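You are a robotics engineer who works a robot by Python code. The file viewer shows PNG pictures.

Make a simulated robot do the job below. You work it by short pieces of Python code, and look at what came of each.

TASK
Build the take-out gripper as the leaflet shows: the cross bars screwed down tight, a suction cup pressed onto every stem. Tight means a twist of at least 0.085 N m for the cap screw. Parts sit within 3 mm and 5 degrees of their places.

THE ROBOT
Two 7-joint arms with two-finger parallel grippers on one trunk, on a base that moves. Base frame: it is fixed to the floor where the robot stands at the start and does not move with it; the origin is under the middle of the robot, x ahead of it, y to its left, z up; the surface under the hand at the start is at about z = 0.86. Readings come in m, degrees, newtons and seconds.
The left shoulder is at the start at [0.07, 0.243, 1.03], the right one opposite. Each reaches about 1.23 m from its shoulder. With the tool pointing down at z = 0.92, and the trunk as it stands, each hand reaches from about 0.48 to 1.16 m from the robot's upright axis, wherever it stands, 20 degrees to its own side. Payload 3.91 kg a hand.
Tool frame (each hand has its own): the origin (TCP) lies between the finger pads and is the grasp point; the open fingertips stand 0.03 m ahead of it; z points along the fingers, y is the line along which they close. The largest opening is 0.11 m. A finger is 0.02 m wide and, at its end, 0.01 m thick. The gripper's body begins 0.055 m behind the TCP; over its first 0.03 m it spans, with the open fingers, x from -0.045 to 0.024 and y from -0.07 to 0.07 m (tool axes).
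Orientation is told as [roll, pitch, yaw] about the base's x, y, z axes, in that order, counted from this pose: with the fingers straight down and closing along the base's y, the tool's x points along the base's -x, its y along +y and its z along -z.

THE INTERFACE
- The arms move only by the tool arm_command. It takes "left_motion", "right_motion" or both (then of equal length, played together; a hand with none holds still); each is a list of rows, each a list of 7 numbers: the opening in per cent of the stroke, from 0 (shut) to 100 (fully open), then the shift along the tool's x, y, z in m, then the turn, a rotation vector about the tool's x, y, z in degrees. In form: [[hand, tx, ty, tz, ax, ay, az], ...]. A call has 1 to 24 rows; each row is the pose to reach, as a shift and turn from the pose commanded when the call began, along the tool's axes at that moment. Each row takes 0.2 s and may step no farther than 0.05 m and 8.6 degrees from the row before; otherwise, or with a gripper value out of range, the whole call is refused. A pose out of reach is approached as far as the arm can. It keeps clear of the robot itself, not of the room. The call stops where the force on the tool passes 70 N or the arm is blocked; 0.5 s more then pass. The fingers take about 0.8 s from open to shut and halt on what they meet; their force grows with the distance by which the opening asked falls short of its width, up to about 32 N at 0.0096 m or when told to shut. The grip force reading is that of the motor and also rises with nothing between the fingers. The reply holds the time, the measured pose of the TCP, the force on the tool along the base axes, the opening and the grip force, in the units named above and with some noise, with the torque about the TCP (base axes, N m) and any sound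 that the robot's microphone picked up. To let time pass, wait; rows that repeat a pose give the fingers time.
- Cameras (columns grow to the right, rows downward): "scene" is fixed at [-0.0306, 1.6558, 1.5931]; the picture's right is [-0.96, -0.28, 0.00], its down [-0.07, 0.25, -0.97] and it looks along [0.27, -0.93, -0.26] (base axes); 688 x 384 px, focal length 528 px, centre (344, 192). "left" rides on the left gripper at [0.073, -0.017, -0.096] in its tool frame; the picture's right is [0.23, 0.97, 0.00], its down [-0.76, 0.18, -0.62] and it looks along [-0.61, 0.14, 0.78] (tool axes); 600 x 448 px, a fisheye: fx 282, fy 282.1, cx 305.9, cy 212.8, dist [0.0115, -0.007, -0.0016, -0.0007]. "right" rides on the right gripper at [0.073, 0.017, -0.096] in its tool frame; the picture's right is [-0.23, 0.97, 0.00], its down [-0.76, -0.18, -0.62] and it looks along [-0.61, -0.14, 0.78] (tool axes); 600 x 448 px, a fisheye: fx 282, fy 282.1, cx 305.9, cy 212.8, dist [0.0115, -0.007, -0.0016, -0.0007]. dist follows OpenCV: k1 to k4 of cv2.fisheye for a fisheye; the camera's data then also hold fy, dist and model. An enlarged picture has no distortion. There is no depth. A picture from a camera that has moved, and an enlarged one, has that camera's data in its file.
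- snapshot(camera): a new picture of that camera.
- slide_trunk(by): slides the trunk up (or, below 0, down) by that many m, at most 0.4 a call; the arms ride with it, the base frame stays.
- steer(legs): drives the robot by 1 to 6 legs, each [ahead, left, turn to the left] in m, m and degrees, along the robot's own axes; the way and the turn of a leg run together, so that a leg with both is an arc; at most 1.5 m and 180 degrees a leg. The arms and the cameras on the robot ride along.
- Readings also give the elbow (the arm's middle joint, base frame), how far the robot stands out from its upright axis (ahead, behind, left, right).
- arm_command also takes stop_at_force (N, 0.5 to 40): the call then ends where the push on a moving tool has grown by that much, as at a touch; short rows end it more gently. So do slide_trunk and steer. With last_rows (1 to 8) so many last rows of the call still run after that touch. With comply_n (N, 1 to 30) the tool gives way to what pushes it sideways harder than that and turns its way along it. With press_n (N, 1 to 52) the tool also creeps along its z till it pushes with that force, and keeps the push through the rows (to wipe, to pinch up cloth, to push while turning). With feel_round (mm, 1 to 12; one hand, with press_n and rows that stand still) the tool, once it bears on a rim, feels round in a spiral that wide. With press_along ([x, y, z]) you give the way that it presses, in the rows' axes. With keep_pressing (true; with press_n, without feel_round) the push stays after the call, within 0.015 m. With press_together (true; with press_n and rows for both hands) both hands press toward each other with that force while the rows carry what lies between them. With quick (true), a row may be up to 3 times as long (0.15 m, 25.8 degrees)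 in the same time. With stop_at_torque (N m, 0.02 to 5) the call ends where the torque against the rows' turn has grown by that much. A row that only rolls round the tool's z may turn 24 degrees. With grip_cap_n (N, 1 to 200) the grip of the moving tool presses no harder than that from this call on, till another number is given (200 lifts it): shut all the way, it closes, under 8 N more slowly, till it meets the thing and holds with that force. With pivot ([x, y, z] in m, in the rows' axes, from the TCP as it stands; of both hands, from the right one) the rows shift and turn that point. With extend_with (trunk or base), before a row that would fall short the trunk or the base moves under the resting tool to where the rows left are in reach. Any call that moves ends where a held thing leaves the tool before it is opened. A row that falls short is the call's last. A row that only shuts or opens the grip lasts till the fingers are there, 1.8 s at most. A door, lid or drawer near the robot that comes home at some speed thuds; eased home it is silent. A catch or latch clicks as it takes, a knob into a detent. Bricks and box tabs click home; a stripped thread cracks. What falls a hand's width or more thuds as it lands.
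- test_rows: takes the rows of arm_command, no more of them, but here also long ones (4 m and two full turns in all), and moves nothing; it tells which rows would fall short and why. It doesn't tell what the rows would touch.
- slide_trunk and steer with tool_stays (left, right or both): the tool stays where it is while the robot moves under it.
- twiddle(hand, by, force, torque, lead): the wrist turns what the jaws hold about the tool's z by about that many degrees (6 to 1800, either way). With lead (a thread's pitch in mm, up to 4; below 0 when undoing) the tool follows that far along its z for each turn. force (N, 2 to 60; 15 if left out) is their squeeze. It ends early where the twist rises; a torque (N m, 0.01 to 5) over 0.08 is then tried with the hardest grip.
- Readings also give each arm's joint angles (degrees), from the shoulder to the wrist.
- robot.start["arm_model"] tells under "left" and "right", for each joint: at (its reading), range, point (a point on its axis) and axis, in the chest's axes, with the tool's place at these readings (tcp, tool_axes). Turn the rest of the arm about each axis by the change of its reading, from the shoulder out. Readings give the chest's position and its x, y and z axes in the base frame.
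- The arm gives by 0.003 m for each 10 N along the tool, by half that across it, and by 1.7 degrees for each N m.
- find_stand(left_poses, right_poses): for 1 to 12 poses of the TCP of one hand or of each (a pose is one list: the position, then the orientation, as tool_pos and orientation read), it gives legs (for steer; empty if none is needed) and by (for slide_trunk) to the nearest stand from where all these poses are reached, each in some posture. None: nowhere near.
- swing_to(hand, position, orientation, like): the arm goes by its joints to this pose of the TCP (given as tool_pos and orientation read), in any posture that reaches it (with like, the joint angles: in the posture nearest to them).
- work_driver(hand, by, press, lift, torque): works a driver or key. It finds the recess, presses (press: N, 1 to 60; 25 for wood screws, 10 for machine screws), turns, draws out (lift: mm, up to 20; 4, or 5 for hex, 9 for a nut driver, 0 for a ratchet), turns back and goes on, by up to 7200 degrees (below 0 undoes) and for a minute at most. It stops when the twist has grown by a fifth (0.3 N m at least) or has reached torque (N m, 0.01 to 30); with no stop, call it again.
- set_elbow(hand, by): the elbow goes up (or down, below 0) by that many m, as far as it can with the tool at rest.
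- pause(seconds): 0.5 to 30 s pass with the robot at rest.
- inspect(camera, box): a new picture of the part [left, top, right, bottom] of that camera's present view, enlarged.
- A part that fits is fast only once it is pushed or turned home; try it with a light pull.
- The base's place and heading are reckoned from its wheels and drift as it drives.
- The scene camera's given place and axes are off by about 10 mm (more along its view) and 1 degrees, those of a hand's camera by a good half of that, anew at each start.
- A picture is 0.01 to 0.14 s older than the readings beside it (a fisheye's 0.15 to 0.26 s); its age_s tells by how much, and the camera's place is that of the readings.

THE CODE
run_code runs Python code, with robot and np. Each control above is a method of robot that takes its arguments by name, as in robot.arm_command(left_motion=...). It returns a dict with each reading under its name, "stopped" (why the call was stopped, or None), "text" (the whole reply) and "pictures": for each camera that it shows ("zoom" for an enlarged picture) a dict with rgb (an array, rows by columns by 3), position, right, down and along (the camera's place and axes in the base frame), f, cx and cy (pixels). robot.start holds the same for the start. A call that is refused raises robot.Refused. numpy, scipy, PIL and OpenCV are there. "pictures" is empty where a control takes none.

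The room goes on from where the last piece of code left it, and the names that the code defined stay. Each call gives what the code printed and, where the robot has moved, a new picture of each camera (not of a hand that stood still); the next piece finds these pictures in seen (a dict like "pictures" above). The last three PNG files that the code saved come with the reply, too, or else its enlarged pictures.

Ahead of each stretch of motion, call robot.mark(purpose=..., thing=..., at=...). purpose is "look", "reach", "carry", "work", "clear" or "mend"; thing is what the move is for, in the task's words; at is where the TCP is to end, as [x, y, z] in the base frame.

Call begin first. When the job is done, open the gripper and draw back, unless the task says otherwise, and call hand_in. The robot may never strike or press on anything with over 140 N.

Request:
begin()

```text
The code runs in /workdir/runs/start0.
time_s: 0.0
left_tool_pos: [0.8285, -0.068, 1.1938]
left_orientation: [0.1, 0.0, 0.1]
left_ft_force: [-0.4, -0.1, -0.3]
left_wrist_torque: [-0.02, -0.02, 0.03]
left_width: 0.1099
left_gripper_force: 0.1
left_joint angles: [106.0, 13.0, -73.5, 72.3, -80.7, 113.1, -116.5]
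left_elbow: [0.5787, 0.3291, 1.1888]
right_tool_pos: [0.5945, -0.6699, 1.2059]
right_orientation: [0.0, 0.0, 0.1]
right_ft_force: [0.1, -0.4, -0.2]
right_wrist_torque: [-0.01, 0.01, -0.03]
right_width: 0.11
right_gripper_force: 0.1
right_joint angles: [159.8, 75.6, -130.8, 94.4, -73.0, 116.0, -163.2]
right_elbow: [0.1487, -0.7586, 1.1724]
trunk travel left (down, up): [-0.475, 0.465]
robot x, y, heading: [-0.0027, 0.0036, -0.1]
stands out: [0.891, 0.27, 0.418, 0.845]
chest position: [0.0103, -0.0039, 1.0283]
chest axes: [[1.0, 0.0, -0.0087], [0.0, 1.0, 0.0046], [0.0087, -0.0046, 1.0]]
at 0 s; pictures: scene, right, left
```

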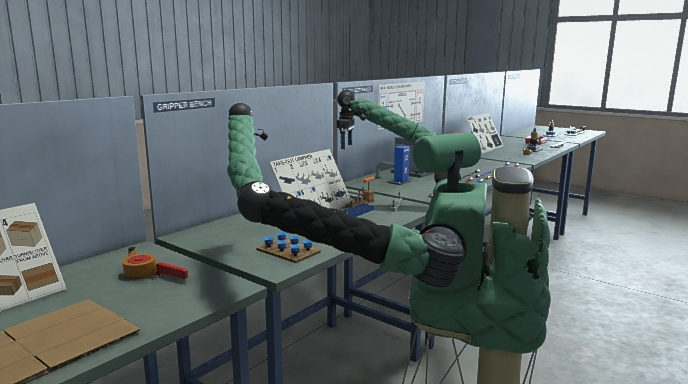

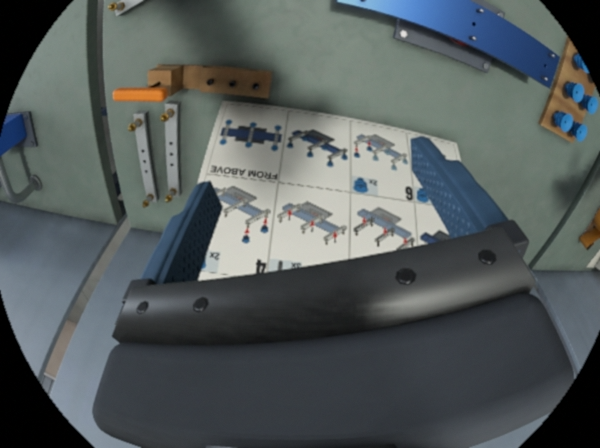

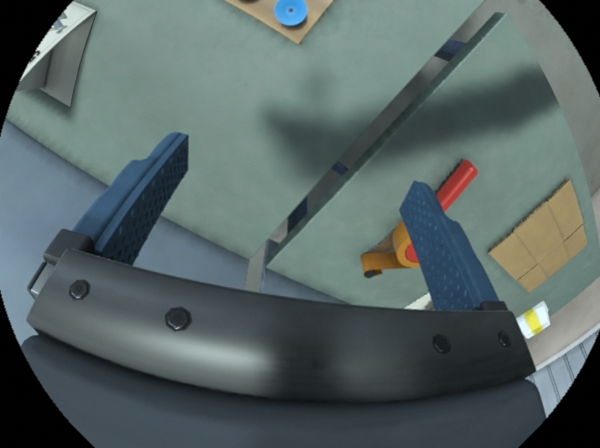

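```python
import numpy as np, cv2
from PIL import Image
print(robot.start.keys())
for k,v in robot.start['pictures'].items():
    print(k,{a:b for a,b in v.items() if a!='rgb'})
print(robot.start['arm_model'])
r=robot.inspect(camera='scene',box=[250,135,410,265])
Image.fromarray(r['pictures']['zoom']['rgb']).save('a.png')
print({a:b for a,b in r['pictures']['zoom'].items() if a!='rgb'}, r['pictures']['zoom']['rgb'].shape)
r=robot.inspect(camera='scene',box=[268,145,358,215])
Image.fromarray(r['pictures']['zoom']['rgb']).save('b.png')
r=robot.inspect(camera='right',box=[190,90,470,290])
Image.fromarray(r['pictures']['zoom']['rgb']).rotate(180).save('c.png')
```

```text
dict_keys(['stopped', 'text', 'time_s', 'left_tool_pos', 'left_orientation', 'left_ft_force', 'left_wrist_torque', 'left_width', 'left_gripper_force', 'left_joint angles', 'left_elbow', 'right_tool_pos', 'right_orientation', 'right_ft_force', 'right_wrist_torque', 'right_width', 'right_gripper_force', 'right_joint angles', 'right_elbow', 'trunk travel left (down, up)', 'robot x, y, heading', 'stands out', 'chest position', 'chest axes', 'pictures', 'arm_model'])
scene {'position': array([-0.0306,  1.6558,  1.5931]), 'right': array([-0.961 , -0.2766,  0.    ]), 'down': array([-0.0715,  0.2485, -0.966 ]), 'along': array([ 0.2672, -0.9283, -0.2586]), 'f': 527.5, 'cx': 344.0, 'cy': 192.0, 'age_s': 0.026}
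right {'position': array([ 0.5213, -0.6529,  1.3021]), 'right': array([ 2.285e-01,  9.736e-01, -2.000e-04]), 'down': array([ 0.7624, -0.1789,  0.6219]), 'along': array([ 0.6054, -0.1422, -0.7831]), 'f': 282.0, 'cx': 305.9, 'cy': 212.8, 'fy': 282.1, 'dist': array([ 0.0115, -0.007 , -0.0016, -0.0007]), 'model': 'fisheye', 'age_s': 0.196}
left {'position': array([ 0.7572, -0.086 ,  1.2891]), 'right': array([-2.269e-01,  9.739e-01,  8.000e-04]), 'down': array([0.7619, 0.177 , 0.623 ]), 'along': array([ 0.6067,  0.142 , -0.7822]), 'f': 282.0, 'cx': 305.9, 'cy': 212.8, 'fy': 282.1, 'dist': array([ 0.0115, -0.007 , -0.0016, -0.0007]), 'model': 'fisheye', 'age_s': 0.218}
{'left': {'at': [105.97, 13.01, -73.54, 72.29, -80.67, 113.06, -116.53], 'range': [[-66.0, 170.0], [-23.0, 147.0], [-147.0, 147.0], [2.0, 144.0], [-164.0, 164.0], [-115.0, 115.0], [-172.0, 172.0]], 'point': [[0.061, 0.1606, 0.0005], [0.061, 0.2473, 0.0001], [0.2126, 0.284, 0.0448], [0.571, 0.335, 0.1615], [0.6673, 0.2226, 0.2321], [0.8047, -0.0557, 0.3695], [0.8056, -0.0562, 0.3145]], 'axis': [[0.0, -1.0, 0.0046], [-0.2835, 0.0044, 0.959], [-0.9344, -0.2263, -0.2752], [0.333, -0.2802, -0.9003], [-0.4048, 0.8199, -0.4049], [0.8943, 0.4473, 0.0115], [-0.0168, 0.0078, 0.9998]], 'slides': [False, False, False, False, False, False, False], 'tcp': [0.8079, -0.0572, 0.1795], 'tool_axes': [[-0.9999, -0.0007, -0.0168], [-0.0006, 1.0, -0.0078], [0.0168, -0.0078, -0.9998]]}, 'right': {'at': [159.85, 75.57, -130.8, 94.35, -73.0, 116.0, -163.2], 'range': [[-66.0, 170.0], [-23.0, 147.0], [-147.0, 147.0], [2.0, 144.0], [-164.0, 164.0], [-115.0, 115.0], [-172.0, 172.0]], 'point': [[0.061, -0.1511, 0.002], [0.061, -0.2377, 0.0024], [0.0746, -0.3947, 0.0412], [0.1383, -0.7538, 0.1491], [0.2801, -0.747, 0.2313], [0.5696, -0.6575,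 0.3841], [0.5706, -0.658, 0.3291]], 'axis': [[0.0, -1.0, 0.0046], [0.9418, -0.0016, -0.3363], [0.0837, -0.9674, 0.2391], [-0.5001, 0.1667, 0.8497], [0.853, 0.2636, 0.4504], [-0.2886, 0.9573, -0.0136], [0.0168, -0.0092, -0.9998]], 'slides': [False, False, False, False, False, False, False], 'tcp': [0.5728, -0.6592, 0.1942], 'tool_axes': [[-0.9999, 0.0003, -0.0168], [0.0004, 1.0, -0.0092], [0.0168, -0.0092, -0.9998]]}}
{'position': array([-0.0306,  1.6558,  1.5931]), 'right': array([-0.961 , -0.2766,  0.    ]), 'down': array([-0.0715,  0.2485, -0.966 ]), 'along': array([ 0.2672, -0.9283, -0.2586]), 'f': 1558.2, 'cx': 385.4, 'cy': 168.4, 'age_s': 0.026} (384, 688, 3)
at 0 s; pictures: a.png, b.png, c.png
```

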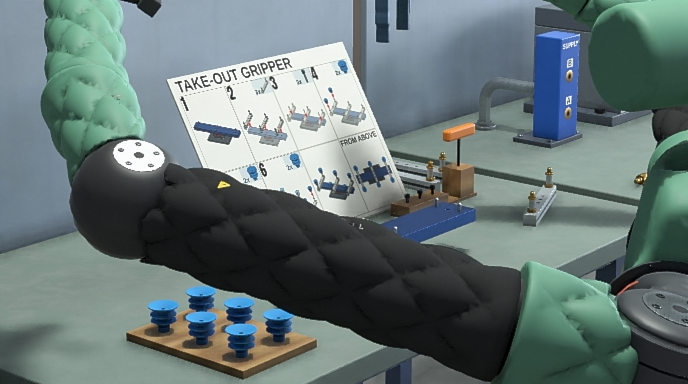

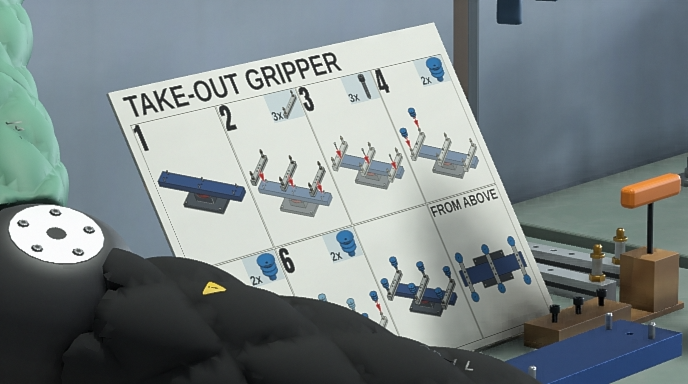

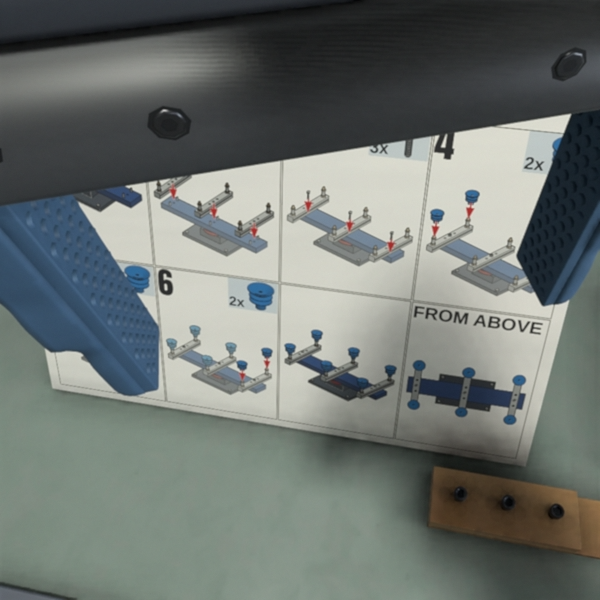

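```python
def zoom(cam,box,name,rot=0):
    r=robot.inspect(camera=cam,box=box)
    z=r['pictures']['zoom']
    im=Image.fromarray(z['rgb'])
    if rot: im=im.rotate(rot,expand=True)
    im.save(name)
    return z
z1=zoom('right',[205,100,305,180],'a.png',180)
z2=zoom('right',[265,175,425,260],'b.png',180)
z3=zoom('right',[95,50,285,215],'c.png',180)
```

```text
at 0 s; pictures: a.png, b.png, c.png
```

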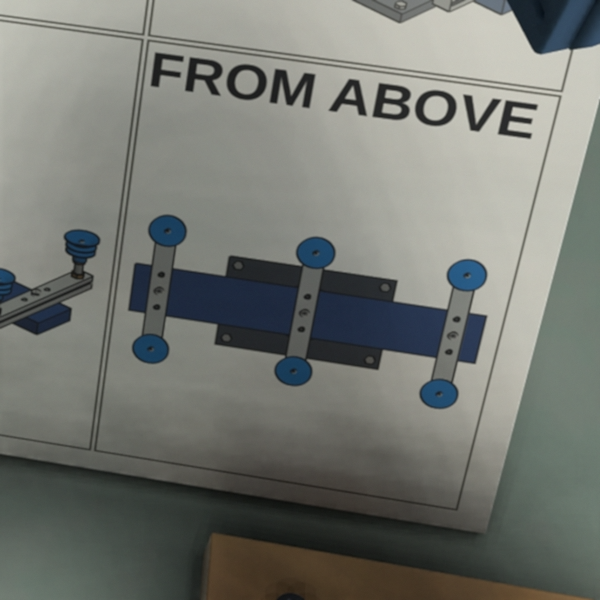

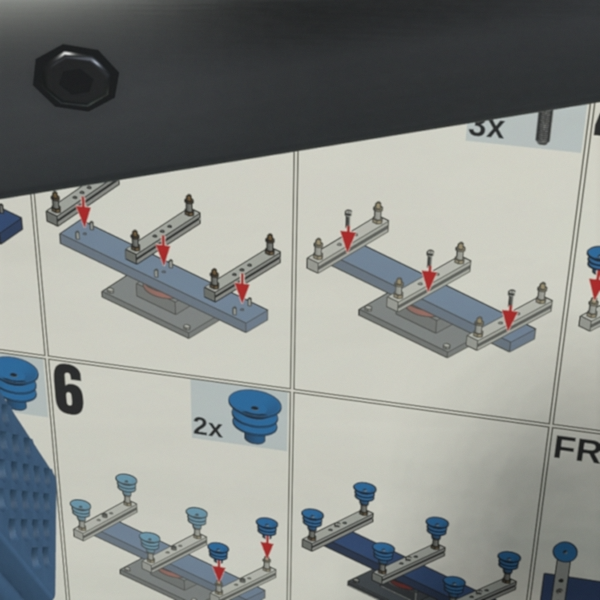

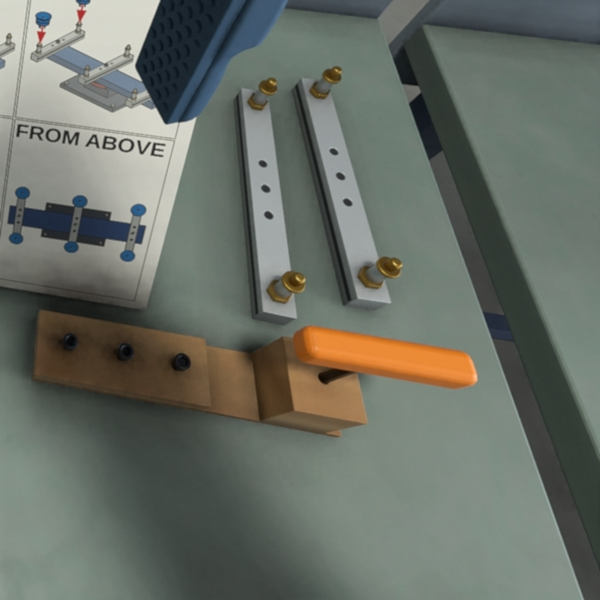

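```python
z4=zoom('right',[320,0,600,160],'a.png',180)
z5=zoom('scene',[340,165,415,235],'b.png')
z6=zoom('scene',[245,220,330,270],'c.png')
```

```text
at 0 s; pictures: a.png, b.png, c.png
```

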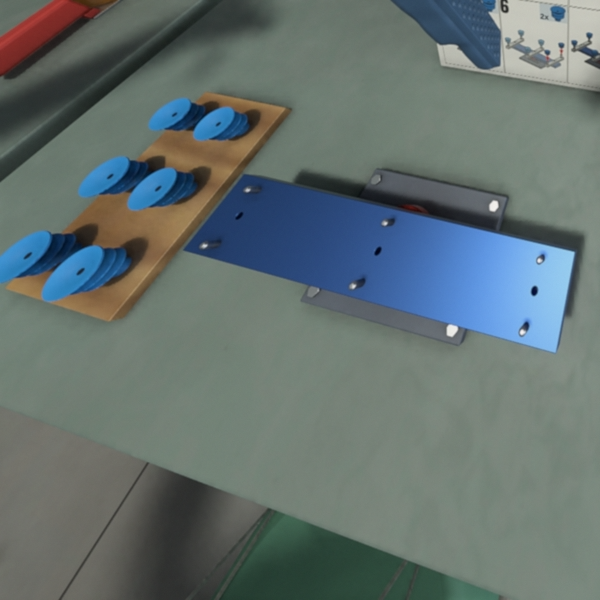

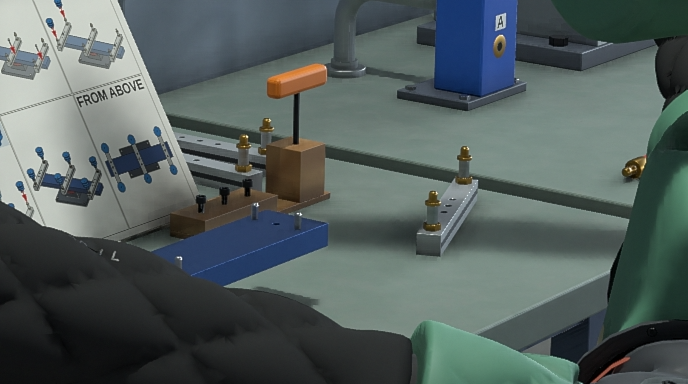

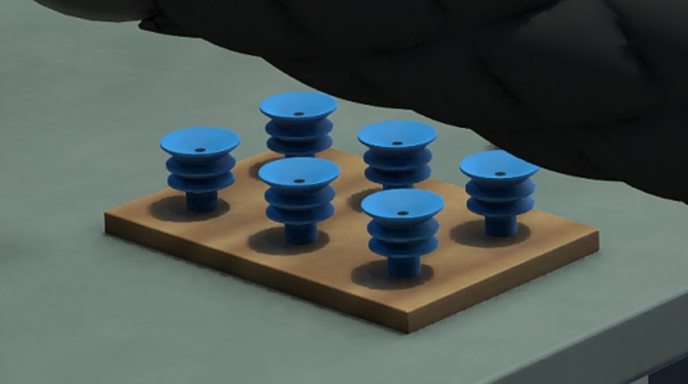

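```python
from scipy.spatial.transform import Rotation as Rot
def ray(p,u,v):
    x=(u-p['cx'])/p['f']; y=(v-p['cy'])/p.get('fy',p['f'])
    if p.get('model')=='fisheye':
        td=np.hypot(x,y); k=p['dist']; t=td
        for _ in range(20):
            t=td/(1+k[0]*t**2+k[1]*t**4+k[2]*t**6+k[3]*t**8)
        s=np.sin(t)/max(td,1e-9); d=np.array([x*s,y*s,np.cos(t)])
    else:
        d=np.array([x,y,1.]); d/=np.linalg.norm(d)
    return np.array(p['position']), d[0]*np.array(p['right'])+d[1]*np.array(p['down'])+d[2]*np.array(p['along'])
def proj(p,X):
    d=np.array(X)-p['position']; c=np.array([d@p['right'],d@p['down'],d@p['along']])
    if p.get('model')=='fisheye':
        r=np.hypot(c[0],c[1]); t=np.arctan2(r,c[2]); k=p['dist']
        td=t*(1+k[0]*t**2+k[1]*t**4+k[2]*t**6+k[3]*t**8)
        return np.array([p['cx']+p['f']*td*c[0]/r,p['cy']+p['fy']*td*c[1]/r])
    return np.array([p['cx']+p['f']*c[0]/c[2],p['cy']+p.get('fy',p['f'])*c[1]/c[2]])
def onz(p,u,v,z):
    o,d=ray(p,u,v); return o+d*(z-o[2])/d[2]
def tri(*rs):
    A=np.zeros((3,3));b=np.zeros(3)
    for o,d in rs:
        M=np.eye(3)-np.outer(d,d);A+=M;b+=M@o
    X=np.linalg.solve(A,b)
    return X,[np.linalg.norm(np.cross(X-o,d)) for o,d in rs]
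np.set_printoptions(precision=4,suppress=True,linewidth=150)
def r180(u,v): return 599-u,599-v
print(z3['rgb'].shape, {a:b for a,b in z3.items() if a!='rgb'})
# triangulate
print('pin R far',tri(ray(z4,*r180(541,258)),ray(z5,255,203)))
print('pin R near',tri(ray(z4,*r180(524,330)),ray(z5,298,213)))
print('screw1',tri(ray(z3,*r180(69,342)),ray(z5,201,196)))
print('screw2',tri(ray(z3,*r180(124,352)),ray(z5,224,189)))
print('screw3',tri(ray(z3,*r180(181,362)),ray(z5,247,180)))
print('stemA near',tri(ray(z3,*r180(297,281)),ray(z5,244,136)))
print('stemB near',tri(ray(z3,*r180(394,263)),ray(z5,266,118)))
print('key',tri(ray(z3,*r180(388,354)),ray(z5,297,70)))
for n,(u,v),(a,b) in [('cup1',(89,273),(500,165)),('cup2',(27,256),(403,204)),('cup3',(160,190),(397,135)),('cup4',(109,176),(299,171)),('cup5',(217,125),(298,104)),('cup6',(171,116),(200,139))]:
    print(n,tri(ray(z4,*r180(u,v)),ray(z6,a,b)))
for n,(u,v) in dict(pL1=(250,189),pL2=(206,245),hL=(239,216),pM1=(388,222),pM2=(355,286),hM=(378,251),pR1=(541,258),pR2=(524,330),hR=(535,291)).items():
    print(n,onz(z4,*r180(u,v),0.905 if n[0]=='p' else 0.895))
print('bar3', onz(z5,433,192,0.91),onz(z5,465,147,0.91))
```

```text
(600, 600, 3) {'position': array([ 0.5213, -0.6529,  1.3021]), 'right': array([ 0.2285,  0.9736, -0.0002]), 'down': array([ 0.7624, -0.1789,  0.6219]), 'along': array([ 0.6054, -0.1422, -0.7831]), 'f': 592.0, 'cx': 643.9, 'cy': 545.5, 'age_s': 0.196}
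pin R far (array([ 0.5167, -0.5756,  0.9314]), [np.float64(0.013006507778474322), np.float64(0.013006259129293408)])
pin R near (array([ 0.4759, -0.5586,  0.9322]), [np.float64(0.013309077391637345), np.float64(0.013308767087780947)])
screw1 (array([ 0.6081, -0.7438,  0.8824]), [np.float64(0.01363738013168618), np.float64(0.013637632461564329)])
screw2 (array([ 0.5949, -0.7762,  0.8818]), [np.float64(0.014168310593979083), np.float64(0.014168631213567867)])
screw3 (array([ 0.5812, -0.8085,  0.8834]), [np.float64(0.014632576870553908), np.float64(0.014632952685979467)])
stemA near (array([ 0.6071, -0.8997,  0.8998]), [np.float64(0.015193167244862221), np.float64(0.015193581785162566)])
stemB near (array([ 0.6026, -0.9682,  0.9016]), [np.float64(0.015547293219127546), np.float64(0.01554767170486201)])
key (array([ 0.551 , -0.8745,  0.9755]), [np.float64(0.015174221473668698), np.float64(0.01517462698782289)])
cup1 (array([ 0.6087, -0.1135,  0.8914]), [np.float64(0.012997317806350132), np.float64(0.012996798919475229)])
cup2 (array([ 0.6358, -0.0439,  0.8942]), [np.float64(0.010184411622292139), np.float64(0.010184347761439432)])
cup3 (array([ 0.6733, -0.1353,  0.8926]), [np.float64(0.01152636776944047), np.float64(0.011525998851622454)])
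cup4 (array([ 0.7009, -0.0692,  0.8946]), [np.float64(0.009565698507304559), np.float64(0.009565662700686163)])
cup5 (array([ 0.7384, -0.1596,  0.8941]), [np.float64(0.01044840249973489), np.float64(0.010448130788154732)])
cup6 (array([ 0.7643, -0.0939,  0.8953]), [np.float64(0.009927872561373324), np.float64(0.009927742138742713)])
pL1 [ 0.6351 -0.2577  0.905 ]
pL2 [ 0.5913 -0.239   0.905 ]
hL [ 0.6127 -0.2491  0.895 ]
pM1 [ 0.5683 -0.4166  0.905 ]
pM2 [ 0.524  -0.3974  0.905 ]
hM [ 0.5466 -0.4063  0.895 ]
pR1 [ 0.5029 -0.5734  0.905 ]
pR2 [ 0.4586 -0.5549  0.905 ]
hR [ 0.48   -0.5639  0.895 ]
bar3 [ 0.4082 -0.7206  0.91  ] [ 0.4085 -0.8771  0.91  ]
at 0 s; pictures: none, as the robot has not moved
```

```python
P0=robot.start['pictures']
pr=P0['right']
th=np.radians(-22.7); eA=np.array([np.cos(th),np.sin(th),0]); eL=np.array([-np.sin(th),np.cos(th),0])
def bb(X): return np.array([X@eA,X@eL,X[2]])
def show(n,X): print(n,X,'bench',bb(X))
for n,(u,v) in dict(A1=(263,163),A2=(266,188),A3=(269,215),B1=(333,152),B2=(340,176),B3=(347,202)).items():
    show(n,onz(z3,*r180(u,v),0.876))
show('leaflet corner',onz(z3,*r180(147,308),0.86))
show('leaflet L corner',onz(z4,*r180(441,65),0.86))
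show('edge1',onz(z4,*r180(0,408),0.86));show('edge2',onz(z4,*r180(500,598),0.86))
show('right edge',onz(z3,*r180(380,20),0.86));show('right edge',onz(z3,*r180(575,595),0.86))
show('key l',onz(z3,*r180(297,343),0.975));show('key r',onz(z3,*r180(477,370),0.975))
for u,v in [(69,342),(124,352),(181,362)]: show('screw',onz(z3,*r180(u,v),0.89))
z7=zoom('right',[85,0,165,40],'a.png',180)
z8=zoom('left',[215,0,345,60],'b.png',180)
print(robot.find_stand(right_poses=[[0.68,-0.93,0.9,0,0,-28],[0.67,-1.0,0.9,0,0,-35],[0.408,-0.8,0.9,0,0,-90],[0.613,-0.249,0.93,0,0,-22.7],[0.48,-0.564,0.93,0,0,-22.7],[0.55,-0.875,1.05,0,0,-112],[0.608,-0.744,0.92,0,0,-112]],
   left_poses=[[0.61,-0.11,0.92,0,0,-22],[0.76,-0.09,0.92,0,0,-22],[0.406,-0.533,0.97,0,0,-22],[0.554,-0.595,0.97,0,0,-22]])['text'])
```

```text
A1 [ 0.6853 -0.9449  0.876 ] bench [ 0.9968 -0.6073  0.876 ]
A2 [ 0.6652 -0.9354  0.876 ] bench [ 0.9747 -0.6063  0.876 ]
A3 [ 0.6449 -0.9256  0.876 ] bench [ 0.9521 -0.605   0.876 ]
B1 [ 0.6812 -1.0057  0.876 ] bench [ 1.0165 -0.6649  0.876 ]
B2 [ 0.6611 -0.9979  0.876 ] bench [ 0.995  -0.6655  0.876 ]
B3 [ 0.6406 -0.9895  0.876 ] bench [ 0.9728 -0.6657  0.876 ]
leaflet corner [ 0.607  -0.8132  0.86  ] bench [ 0.8738 -0.516   0.86  ]
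leaflet L corner [ 0.7656 -0.4245  0.86  ] bench [ 0.8701 -0.0962  0.86  ]
edge1 [ 0.5131 -0.0797  0.86  ] bench [0.5041 0.1244 0.86  ]
edge2 [ 0.3256 -0.5218  0.86  ] bench [ 0.5018 -0.3557  0.86  ]
right edge [ 0.8078 -1.1561  0.86  ] bench [ 1.1913 -0.7548  0.86  ]
right edge [ 0.413  -0.9793  0.86  ] bench [ 0.7589 -0.7441  0.86  ]
key l [ 0.5516 -0.8385  0.975 ] bench [ 0.8324 -0.5607  0.975 ]
key r [ 0.5202 -0.9183  0.975 ] bench [ 0.8343 -0.6464  0.975 ]
screw [ 0.5934 -0.7448  0.89  ] bench [ 0.8348 -0.4582  0.89  ]
screw [ 0.5798 -0.7768  0.89  ] bench [ 0.8347 -0.4929  0.89  ]
screw [ 0.5663 -0.8094  0.89  ] bench [ 0.8348 -0.5282  0.89  ]
legs: [[0.075, -0.15, 0.0]]
by: -0.1
at 0 s; pictures: scene, a.png, b.png
```

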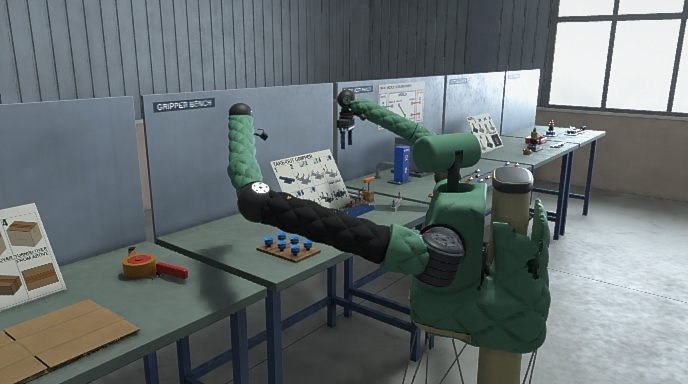

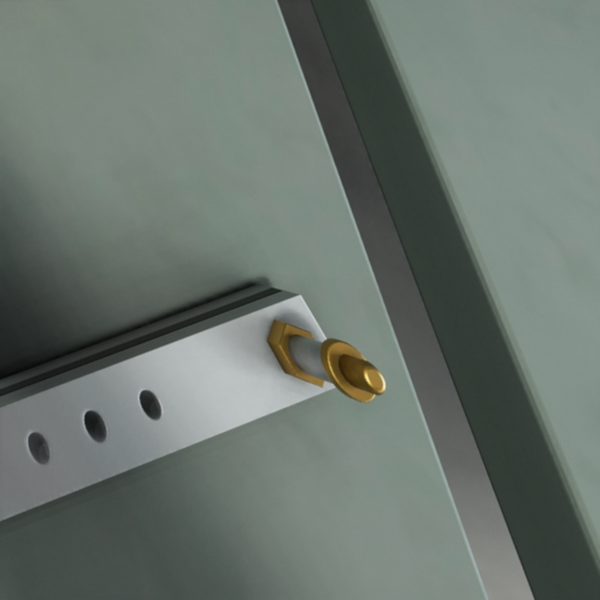

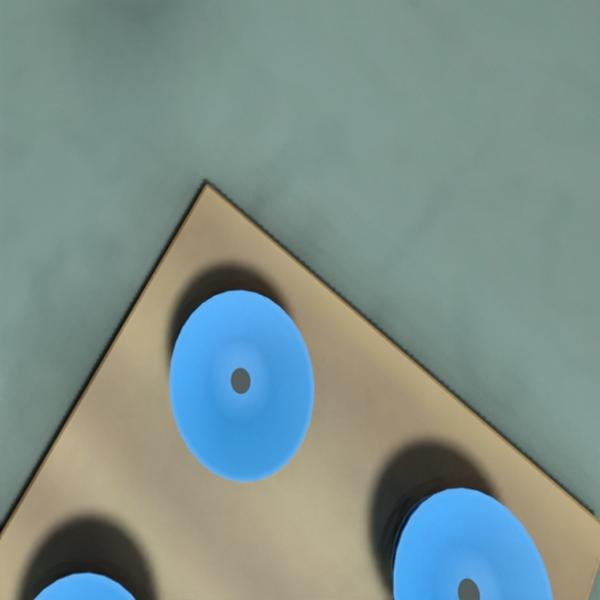

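```python
from scipy.optimize import least_squares
AM=robot.start['arm_model']
RD=np.diag([-1.,1,-1])
def Rori(o): return Rot.from_euler('xyz',o,degrees=True).as_matrix()@RD
def oriR(R): return Rot.from_matrix(R@RD.T).as_euler('xyz',degrees=True)
def fk(hand,q,full=False):
    m=AM[hand]; R=np.eye(3); t=np.zeros(3); pts=[]
    for i in range(7):
        a=np.array(m['axis'][i]);a/=np.linalg.norm(a); p=np.array(m['point'][i])
        pts.append(R@p+t)
        Ri=Rot.from_rotvec(a*np.radians(q[i]-m['at'][i])).as_matrix()
        t=t+R@(p-Ri@p); R=R@Ri
    T=R@np.array(m['tcp'])+t; Rt=R@np.array(m['tool_axes']).T
    return (T,Rt,pts) if full else (T,Rt)
for h in ('left','right'):
    T,Rt,pts=fk(h,AM[h]['at'],True)
    C=np.array(robot.start['chest axes']).T
    print(h,C@T+robot.start['chest position'],C.T@T+robot.start['chest position'],robot.start[h+'_tool_pos'],C@pts[3]+robot.start['chest position'])
def ik(hand,T,R,q0,w=0.0005):
    rg=np.array(AM[hand]['range'])
    def f(q):
        t,r=fk(hand,q)
        return np.r_[(t-T)*10,Rot.from_matrix(r@R.T).as_rotvec(),w*np.radians(q-q0)]
    s=least_squares(f,np.clip(q0,rg[:,0]+1,rg[:,1]-1),bounds=(rg[:,0],rg[:,1]),x_scale=50)
    return s.x,np.linalg.norm(s.fun[:6])
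# bench-frame targets (ahead,left,z,yaw)
TG=dict(right=[('barC',0.68,-0.58,0.895,-67),('barA',0.975,-0.606,0.895,0),('barB',0.995,-0.665,0.895,0),('hL',0.661,0.007,0.93,0),('hM',0.661,-0.163,0.93,0),('hR',0.661,-0.333,0.93,0),
  ('screw',0.835,-0.46,0.92,0),('key',0.835,-0.6,1.0,-90),('keyL',0.661,0.007,1.04,-90),('keyR',0.661,-0.333,1.04,-90)],
  left=[('cupn',0.6,0.13,0.92,0),('cupf',0.74,0.21,0.92,0),('sLn',0.581,0.007,0.98,0),('sRn',0.581,-0.333,0.98,0),('sRf',0.741,-0.333,0.98,0)])
def trial(ba,bl,hd,dz):
    Rb=Rot.from_euler('z',hd,degrees=True).as_matrix()
    for h in TG:
        q0=np.array(AM[h]['at'])
        for n,a,l,z,yw in TG[h]:
            T=Rb.T@np.array([a-ba,l-bl,z])-np.array([0.02,-0.004,1.015+dz])
            q,e=ik(h,T,Rori([0,0,yw-hd]),q0)
            el=fk(h,q,True)[2][3]+np.array([0.02,-0.004,1.015+dz])
            print(h,n,q.round(0),round(e,3),'elbow',(Rb@el+[ba,bl,0]).round(2))
trial(0.08,-0.25,0,0)
print()
trial(0.08,-0.25,0,0.12)
```

```text
left [ 0.8198 -0.0619  1.2005] [ 0.8166 -0.0603  1.2151] [0.8285, -0.068, 1.1938] [0.5827 0.3304 1.1864]
right [ 0.5848 -0.664   1.2145] [ 0.5814 -0.6622  1.2305] [0.5945, -0.6699, 1.2059] [ 0.1499 -0.7584  1.1727]
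right barC [ 137.   62. -137.  127.  -75.   75.  -58.] 0.0 elbow [ 0.37 -0.95  1.21]
right barA [ 116.   43. -126.   84.  -68.   76. -148.] 0.0 elbow [ 0.54 -0.84  1.19]
right barB [ 115.   44. -126.   78.  -68.   78. -154.] 0.0 elbow [ 0.54 -0.85  1.18]
right hL [ 125.   -1. -113.  102.  -56.   64.  -93.] 0.0 elbow [ 0.61 -0.45  1.32]
right hM [ 127.   17. -116.  117.  -62.   64.  -95.] 0.0 elbow [ 0.59 -0.62  1.32]
right hR [ 129.   36. -121.  127.  -67.   68. -103.] 0.0 elbow [ 0.53 -0.78  1.29]
right screw [ 123.   42. -125.  107.  -69.   74. -126.] 0.0 elbow [ 0.52 -0.83  1.24]
right key [ 139.   48. -138.  103.  -61.   77.  -52.] 0.0 elbow [ 0.43 -0.88  1.29]
right keyL [ 154.  -12. -132.   98.  -14.   56.  -34.] 0.0 elbow [ 0.41 -0.35  1.48]
right keyR [ 158.   21. -143.  123.  -36.   56.  -38.] 0.0 elbow [ 0.38 -0.66  1.48]
left cupn [  93.   79.  -81.  135.  -81.   99. -124.] 0.0 elbow [0.3  0.52 1.03]
left cupf [  91.   74.  -81.  115.  -85.  100. -139.] 0.0 elbow [0.34 0.5  1.02]
left sLn [  95.   65.  -74.  137.  -72.  103. -105.] 0.0 elbow [0.42 0.47 1.05]
left sRn [ 96.  21. -77. 124. -76.  99. -75.] 0.0 elbow [0.68 0.15 1.08]
left sRf [ 93.  21. -78. 106. -82. 102. -93.] 0.0 elbow [0.68 0.15 1.06]

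right barC [ 122.   62. -135.  127.  -87.   69.  -54.] 0.0 elbow [ 0.41 -0.96  1.27]
right barA [ 109.   43. -127.   84.  -72.   69. -147.] 0.0 elbow [ 0.56 -0.83  1.26]
right barB [ 108.   44. -127.   78.  -71.   70. -153.] 0.0 elbow [ 0.56 -0.85  1.25]
right hL [ 114.   -2. -114.  103.  -69.   62.  -86.] 0.0 elbow [ 0.66 -0.44  1.34]
right hM [ 113.   17. -116.  118.  -77.   63.  -87.] 0.0 elbow [ 0.65 -0.61  1.34]
right hR [ 116.   36. -121.  128.  -82.   65.  -96.] 0.0 elbow [ 0.58 -0.78  1.32]
right screw [ 114.   42. -126.  108.  -77.   67. -123.] 0.0 elbow [ 0.55 -0.83  1.3 ]
right key [ 129.   50. -137.  106.  -70.   70.  -48.] 0.0 elbow [ 0.46 -0.89  1.35]
right keyL [ 134.   -6. -122.  102.  -43.   54.  -11.] 0.0 elbow [ 0.55 -0.4   1.5 ]
right keyR [ 144.   24. -140.  127.  -54.   50.  -23.] 0.0 elbow [ 0.48 -0.69  1.53]
left cupn [  86.   80.  -89.  136.  -93.   89. -124.] 0.0 elbow [0.29 0.52 1.12]
left cupf [  85.   75.  -87.  116.  -92.   89. -139.] 0.0 elbow [0.34 0.51 1.12]
left sLn [  87.   67.  -82.  141.  -86.   95. -106.] 0.0 elbow [0.41 0.48 1.13]
left sRn [ 86.  21. -82. 127. -89.  98. -74.] 0.0 elbow [0.68 0.15 1.1 ]
left sRf [ 86.  22. -82. 109. -91.  97. -93.] 0.0 elbow [0.68 0.16 1.11]
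at 0 s; pictures: none, as the robot has not moved
```

```python
def wb(a,l,z): return a*eA+l*eL+np.array([0,0,z])
robot.mark(purpose='reach',thing='cross bars',at=wb(0.645,-0.92,1.206).tolist())
r=robot.steer(legs=[[0.0,-0.256,-22.6]])
print(r['text'])
last=r
```

```text
time_s: 2.7
left_tool_pos: [0.6908, -0.6192, 1.1933]
left_orientation: [0.2, 0.2, -22.2]
left_ft_force: [0.1, 0.4, -0.3]
left_wrist_torque: [0.03, -0.04, 0.0]
left_width: 0.1099
left_gripper_force: 0.1
left_joint angles: [106.0, 13.0, -73.6, 72.3, -80.6, 113.1, -116.5]
left_elbow: [0.6133, -0.1552, 1.1871]
right_tool_pos: [0.2463, -1.088, 1.2057]
right_orientation: [0.1, 0.1, -22.4]
right_ft_force: [0.0, -0.2, 0.0]
right_wrist_torque: [0.05, 0.02, 0.01]
right_width: 0.11
right_gripper_force: 0.1
right_joint angles: [159.8, 75.6, -130.8, 94.3, -73.0, 116.0, -163.2]
right_elbow: [-0.1988, -1.0035, 1.1727]
trunk travel left (down, up): [-0.475, 0.465]
robot x, y, heading: [-0.0516, -0.2436, -22.1]
stands out: [0.891, 0.27, 0.417, 0.846]
chest position: [-0.0437, -0.2502, 1.0302]
chest axes: [[0.9258, -0.378, -0.0086], [0.3781, 0.9258, 0.0053], [0.006, -0.0082, 0.9999]]
at 3 s; pictures: scene, right, left
```

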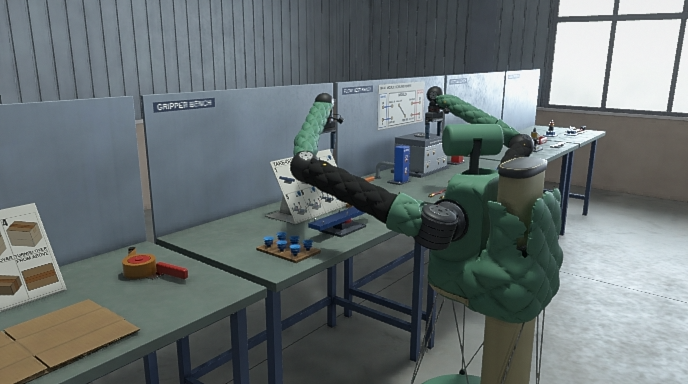

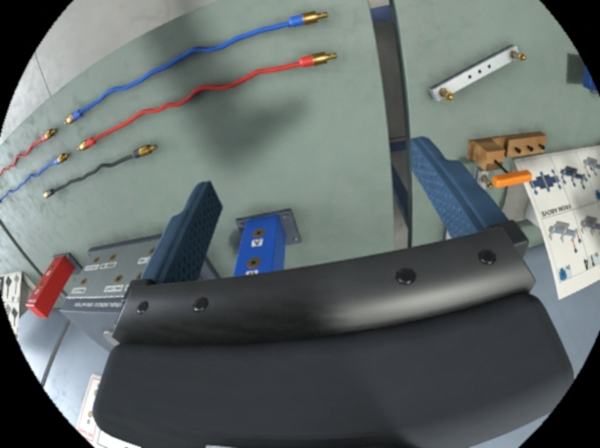

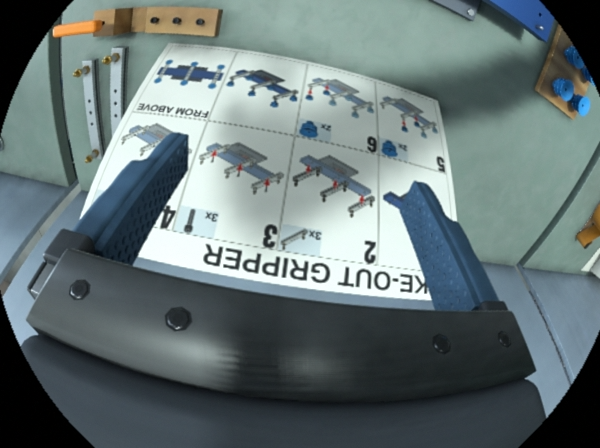

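```python
import pickle
Z={}
def zm(cam,box,key,name=None,rot=180):
    r=robot.inspect(camera=cam,box=[float(b) for b in box])
    z=dict(r['pictures']['zoom']); z['cam']=cam; Z[key]=z
    if name:
        im=Image.fromarray(z['rgb'])
        if rot and cam!='scene': im=im.rotate(rot,expand=True)
        im.save(name)
    return z
zm('left',[200,130,400,250],'lf1','a.png')
zm('left',[290,60,450,170],'lf2','b.png')
zm('left',[125,40,305,170],'lf3','c.png')
for i in range(4):
    r=robot.snapshot(camera='right'); p=r['pictures']['right']; print(p['position'],p['right'],p['along'], list(r.keys()))
```

```text
[ 0.1848 -1.0444  1.3017] [0.58   0.8146 0.002 ] [ 0.5065 -0.3586 -0.7841] ['stopped', 'text', 'taken', 'pictures']
[ 0.1848 -1.0444  1.3017] [0.58   0.8146 0.002 ] [ 0.5065 -0.3586 -0.7841] ['stopped', 'text', 'taken', 'pictures']
[ 0.1848 -1.0444  1.3017] [0.58   0.8146 0.002 ] [ 0.5065 -0.3586 -0.7841] ['stopped', 'text', 'taken', 'pictures']
[ 0.1848 -1.0444  1.3017] [0.58   0.8146 0.002 ] [ 0.5065 -0.3586 -0.7841] ['stopped', 'text', 'taken', 'pictures']
at 3 s; pictures: a.png, b.png, c.png
```

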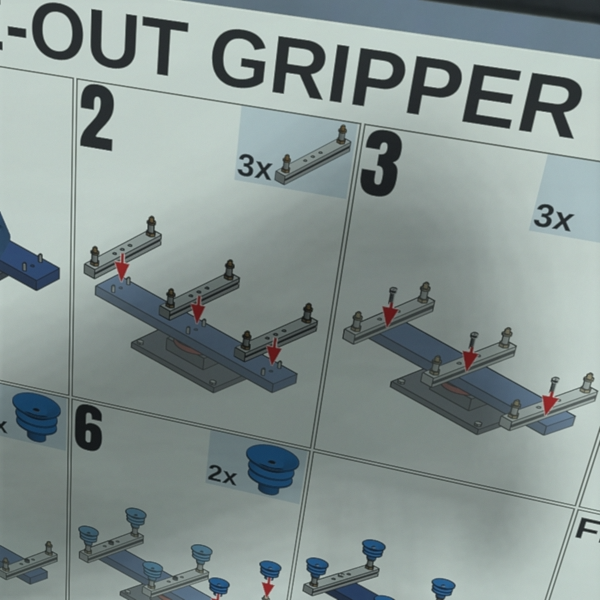

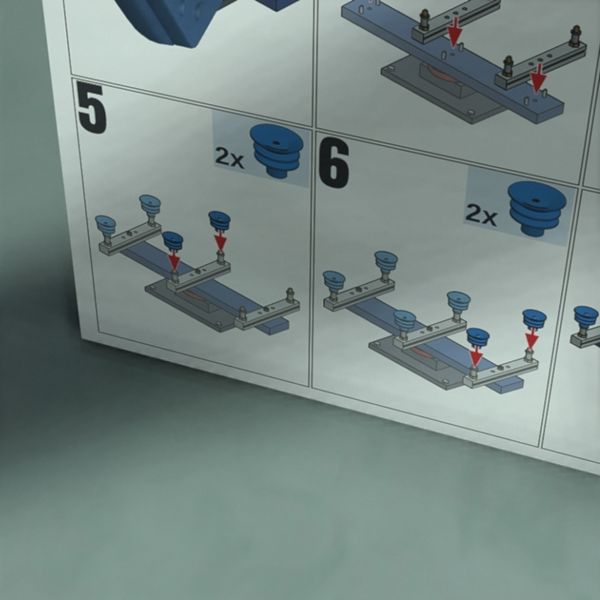

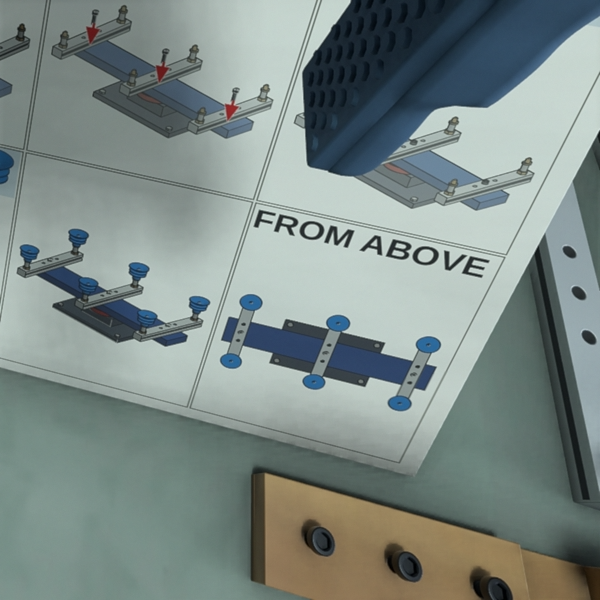

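```python
zm('right',[425,20,535,130],'r0_barC','a.png')
zm('right',[460,115,555,210],'r0_key','b.png')
zm('left',[45,40,165,160],'l0_bars','c.png')
```

```text
at 3 s; pictures: a.png, b.png, c.png
```

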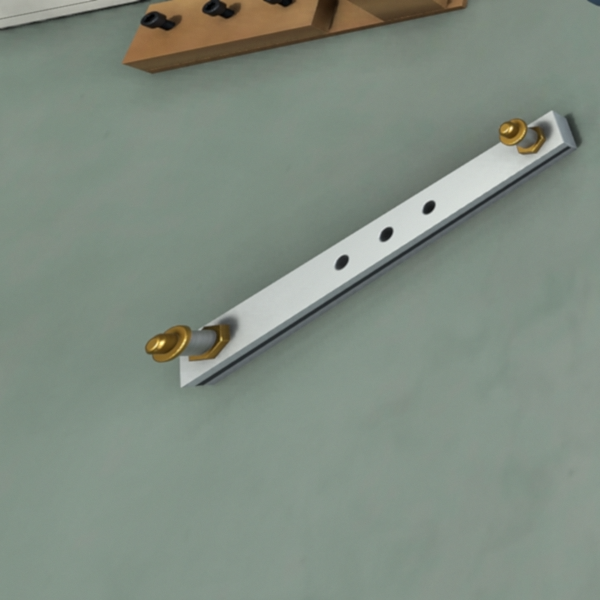

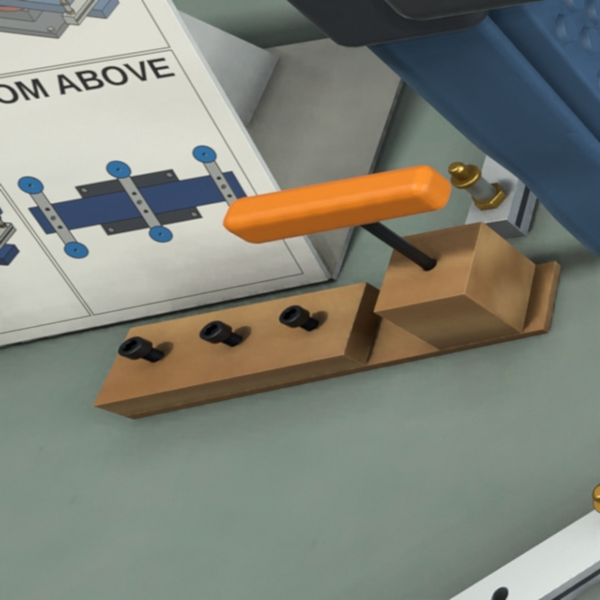

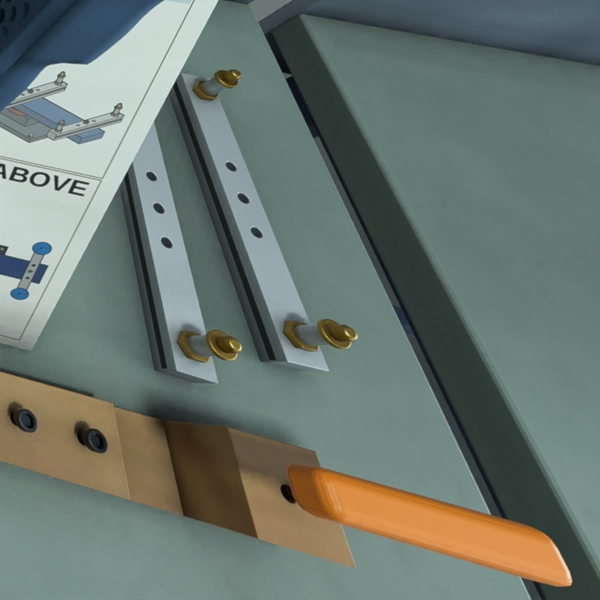

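```python
zm('left',[130,0,220,45],'l0_screws','a.png')
zm('left',[400,0,580,50],'l0_plate','b.png')
zm('right',[560,20,600,130],'r0_plate','c.png')
```

```text
at 3 s; pictures: a.png, b.png, c.png
```

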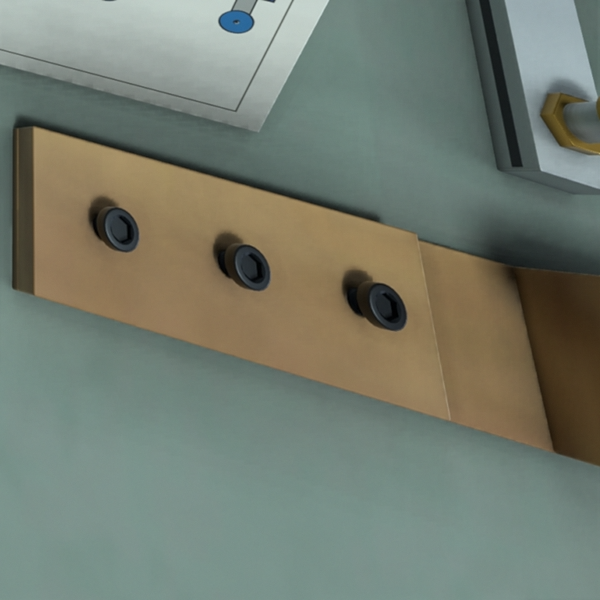

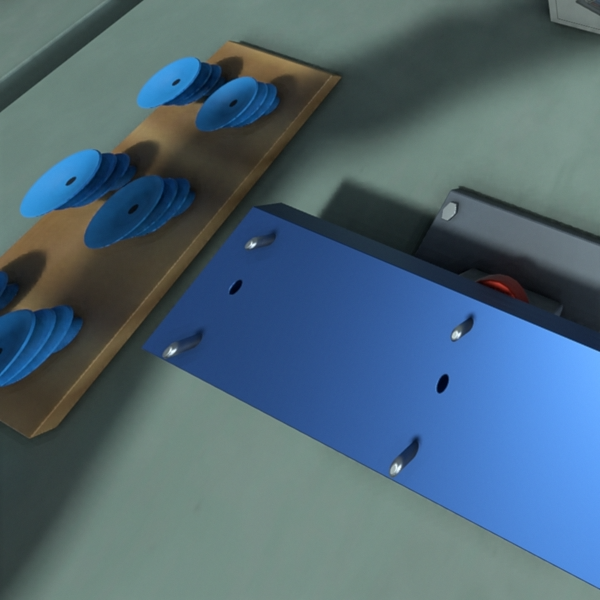

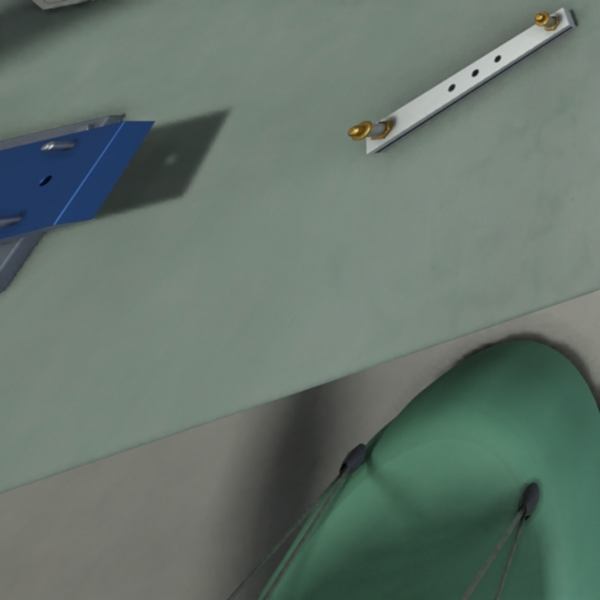

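```python
def bp(key,u,v,z): return bb(onz(Z[key],*r180(u,v),z))
def br(key,u,v): return ray(Z[key],*r180(u,v))
for a,b in zip([(134,347),(215,331),(293,315)],[(121,229),(251,266),(388,305)]):
    X,e=tri(br('r0_key',*a),br('l0_screws',*b)); print('screw',bb(X),e)
X,e=tri(br('r0_key',458,170),br('l0_bars',236,346)); print('stemA near',bb(X),e)
X,e=tri(br('r0_key',333,281),br('l0_screws',259,132)); print('leaflet corner',bb(X),e)
for n,uv in dict(C1=(342,262),C2=(386,234),C3=(429,207)).items(): print(n,bp('r0_barC',*uv,0.876))
for n,uv in dict(c1=(181,387),c2=(553,110),c3=(565,141),c4=(576,146)).items(): print(n,bp('r0_barC',*uv,0.876))
for n,uv in dict(A1=(151,176),A2=(159,208),A3=(166,242),B1=(231,166),B2=(243,198),B3=(257,233)).items(): print(n,bp('l0_bars',*uv,0.876))
for z in (0.90,0.91,0.92): print(z,bp('l0_plate',236,287,z),bp('l0_plate',442,383,z),bp('r0_plate',45,181,z))
def Rb(yaw,roll=0,pitch=0):
    "tool orientation given in bench axes"
    return Rot.from_euler('z',th).as_matrix()@Rot.from_euler('xyz',[roll,pitch,yaw],degrees=True).as_matrix()@RD
def pose(h,r=None):
    r=r or last
    return np.array(r[h+'_tool_pos']),Rori(r[h+'_orientation'])
def bori(R): return Rot.from_matrix(Rot.from_euler('z',-th).as_matrix()@R@RD.T).as_euler('xyz',degrees=True)
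def stat(r=None,hands=('right',)):
    r=r or last
    for h in hands:
        p,R=pose(h,r)
        print(h,'pos',bb(p),'ori',bori(R).round(2),'F',bb(np.array(r[h+'_ft_force'])).round(1),'T',bb(np.array(r[h+'_wrist_torque'])).round(2),'w',r[h+'_width'],'gf',r[h+'_gripper_force'],'q',r[h+'_joint angles'],'elb',bb(np.array(r[h+'_elbow'])).round(2))
    print('t',r['time_s'],'stopped:',r['stopped'])
    for ln in r['text'].split('\n'):
        if not any(ln.startswith(k) for k in ('time_s','left_','right_','trunk travel','robot x','stands out','chest')): print('  >',ln)
from scipy.interpolate import PchipInterpolator
def path_rows(h,wps,n,op0,vmax=0.045,amax=7.8):
    """wps: list of (bench pos, R, opening%) ; smooth path through them, n rows"""
    p0,R0=pose(h)
    P=[np.zeros(3)];V=[np.zeros(3)];O=[op0]
    for b,R,o in wps:
        P.append(R0.T@(wb(*b)-p0)); V.append(np.degrees(Rot.from_matrix(R0.T@R).as_rotvec()) if R is not None else V[-1]); O.append(o)
    P=np.array(P);V=np.array(V);O=np.array(O,float)
    d=np.maximum(np.linalg.norm(np.diff(P,axis=0),axis=1)/vmax,np.linalg.norm(np.diff(V,axis=0),axis=1)/amax)+1e-3
    s=np.r_[0,np.cumsum(d)]
    f=PchipInterpolator(s,np.c_[O,P,V]) if len(s)>2 else (lambda x: np.array([np.interp(x,s,c) for c in np.c_[O,P,V].T]).T)
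    def mk(n):
        k=np.arange(1,n+1); m=min(3,(n+1)//2)
        v=np.minimum(np.minimum(k,n+1-k),m)/m
        return f(np.cumsum(v)/v.sum()*s[-1])
    def ok(r):
        dd=np.diff(np.r_[np.zeros((1,6)),r[:,1:]],axis=0)
        return np.linalg.norm(dd[:,:3],axis=1).max()<0.049 and np.linalg.norm(dd[:,3:],axis=1).max()<8.4
    n=n or 2
    while not ok(mk(n)): n+=1
    rows=mk(n); rows[:,0]=np.clip(rows[:,0],0,100)
    return rows
OP={'left':100.,'right':100.}
def cmd(**kw):
    global last
    for h in ('left','right'):
        if h+'_motion' in kw:
            kw[h+'_motion']=np.asarray(kw[h+'_motion'],float).tolist(); 
    r=robot.arm_command(**kw)
    for h in ('left','right'):
        if h+'_motion' in kw: OP[h]=kw[h+'_motion'][-1][0]
    last=r; stat(r,[h for h in ('left','right') if h+'_motion' in kw]); return r
def go(h,wps,n=None,**kw):
    rows=path_rows(h,wps,n,OP[h]); print('rows',len(rows))
    return cmd(**{h+'_motion':rows},**kw)
stat(last,('left','right'))
```

```text
screw [ 0.8273 -0.4653  0.8967] [np.float64(0.0021238968072651507), np.float64(0.0021238575823791473)]
screw [ 0.8273 -0.5004  0.8976] [np.float64(0.0017756836764190951), np.float64(0.0017756799077348565)]
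screw [ 0.8273 -0.5355  0.8992] [np.float64(0.0013506968724740407), np.float64(0.0013507353502862137)]
stemA near [ 0.8846 -0.6074  0.9182] [np.float64(0.0003813310047571325), np.float64(0.00038175238405285474)]
leaflet corner [ 0.8641 -0.5208  0.8667] [np.float64(0.0013393367464854756), np.float64(0.001339418834321495)]
C1 [ 0.6701 -0.6048  0.876 ]
C2 [ 0.6786 -0.6245  0.876 ]
C3 [ 0.6871 -0.6447  0.876 ]
c1 [ 0.6324 -0.5432  0.876 ]
c2 [ 0.7251 -0.707   0.876 ]
c3 [ 0.7056 -0.7156  0.876 ]
c4 [ 0.7013 -0.7221  0.876 ]
A1 [ 0.992  -0.6159  0.876 ]
A2 [ 0.9695 -0.6155  0.876 ]
A3 [ 0.947  -0.6142  0.876 ]
B1 [ 1.014  -0.6759  0.876 ]
B2 [ 0.9912 -0.6763  0.876 ]
B3 [ 0.9681 -0.6773  0.876 ]
0.9 [0.6341 0.011  0.9   ] [ 0.6356 -0.1667  0.9   ] [ 0.6689 -0.3071  0.9   ]
0.91 [0.6385 0.0023 0.91  ] [ 0.6399 -0.1708  0.91  ] [ 0.6665 -0.3217  0.91  ]
0.92 [ 0.6429 -0.0063  0.92  ] [ 0.6443 -0.1748  0.92  ] [ 0.6642 -0.3362  0.92  ]
left pos [ 0.8762 -0.3047  1.1933] ori [0.2 0.2 0.5] F [-0.1  0.4 -0.3] T [ 0.04 -0.03  0.  ] w 0.1099 gf 0.1 q [106.0, 13.0, -73.6, 72.3, -80.6, 113.1, -116.5] elb [0.63 0.09 1.19]
right pos [ 0.6471 -0.9087  1.2057] ori [0.1 0.1 0.3] F [ 0.1 -0.2  0. ] T [0.04 0.04 0.01] w 0.11 gf 0.1 q [159.8, 75.6, -130.8, 94.3, -73.0, 116.0, -163.2] elb [ 0.2  -1.    1.17]
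t 2.7 stopped: None
at 3 s; pictures: none, as the robot has not moved
```

```python
rr=path_rows('right',[((0.679,-0.6245,1.0),Rb(-67),45)],16,100)
rl=path_rows('left',[((0.64,0.24,1.11),Rb(-15),55)],16,100)
print(len(rr),len(rl))
t=robot.test_rows(left_motion=rl.tolist(),right_motion=rr.tolist()); print(t['text'])
```

```text
16 16
every row is in reach
at 3 s; pictures: scene
```

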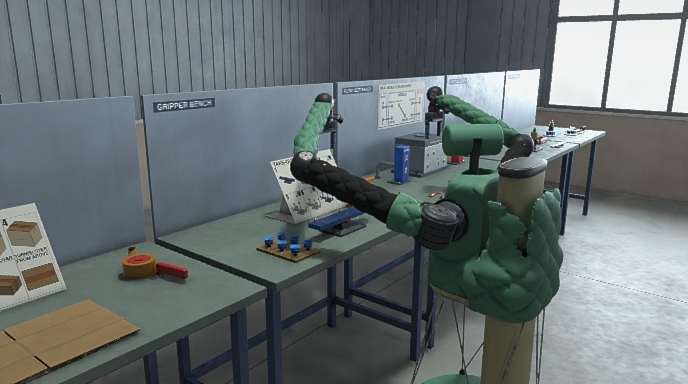

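```python
zm('right',[160,150,260,250],'r0_fa','a.png'); zm('right',[375,105,475,205],'r0_fb','b.png')
zm('left',[125,105,225,205],'l0_fa'); zm('left',[365,150,465,250],'l0_fb')
RD_={'0':last}
robot.mark(purpose='reach',thing='cross bar',at=wb(0.679,-0.6245,0.895).tolist())
r=cmd(left_motion=rl,right_motion=rr); RD_['1']=r
```

```text
left pos [0.6379 0.2411 1.1117] ori [  0.   -0.3 -14.9] F [ 0.2  0.1 -0.4] T [-0.    0.01 -0.02] w 0.0612 gf 0.0 q [115.1, 75.8, -86.7, 114.0, -72.6, 111.9, -153.7] elb [0.26 0.52 1.11]
right pos [ 0.6784 -0.6234  1.0009] ori [  0.1   0.  -66.9] F [-0.3 -0.4 -0.4] T [0.01 0.01 0.02] w 0.0499 gf 0.0 q [135.4, 67.1, -124.3, 119.3, -72.0, 89.3, -65.6] elb [ 0.3  -0.97  1.19]
t 7.4 stopped: None
  > left joints allow a turn about the tool's z of: [20.0, -320.0]
  > right joints allow a turn about the tool's z of: [240.0, -100.0]
at 7 s; pictures: scene, right, left, a.png, b.png
```

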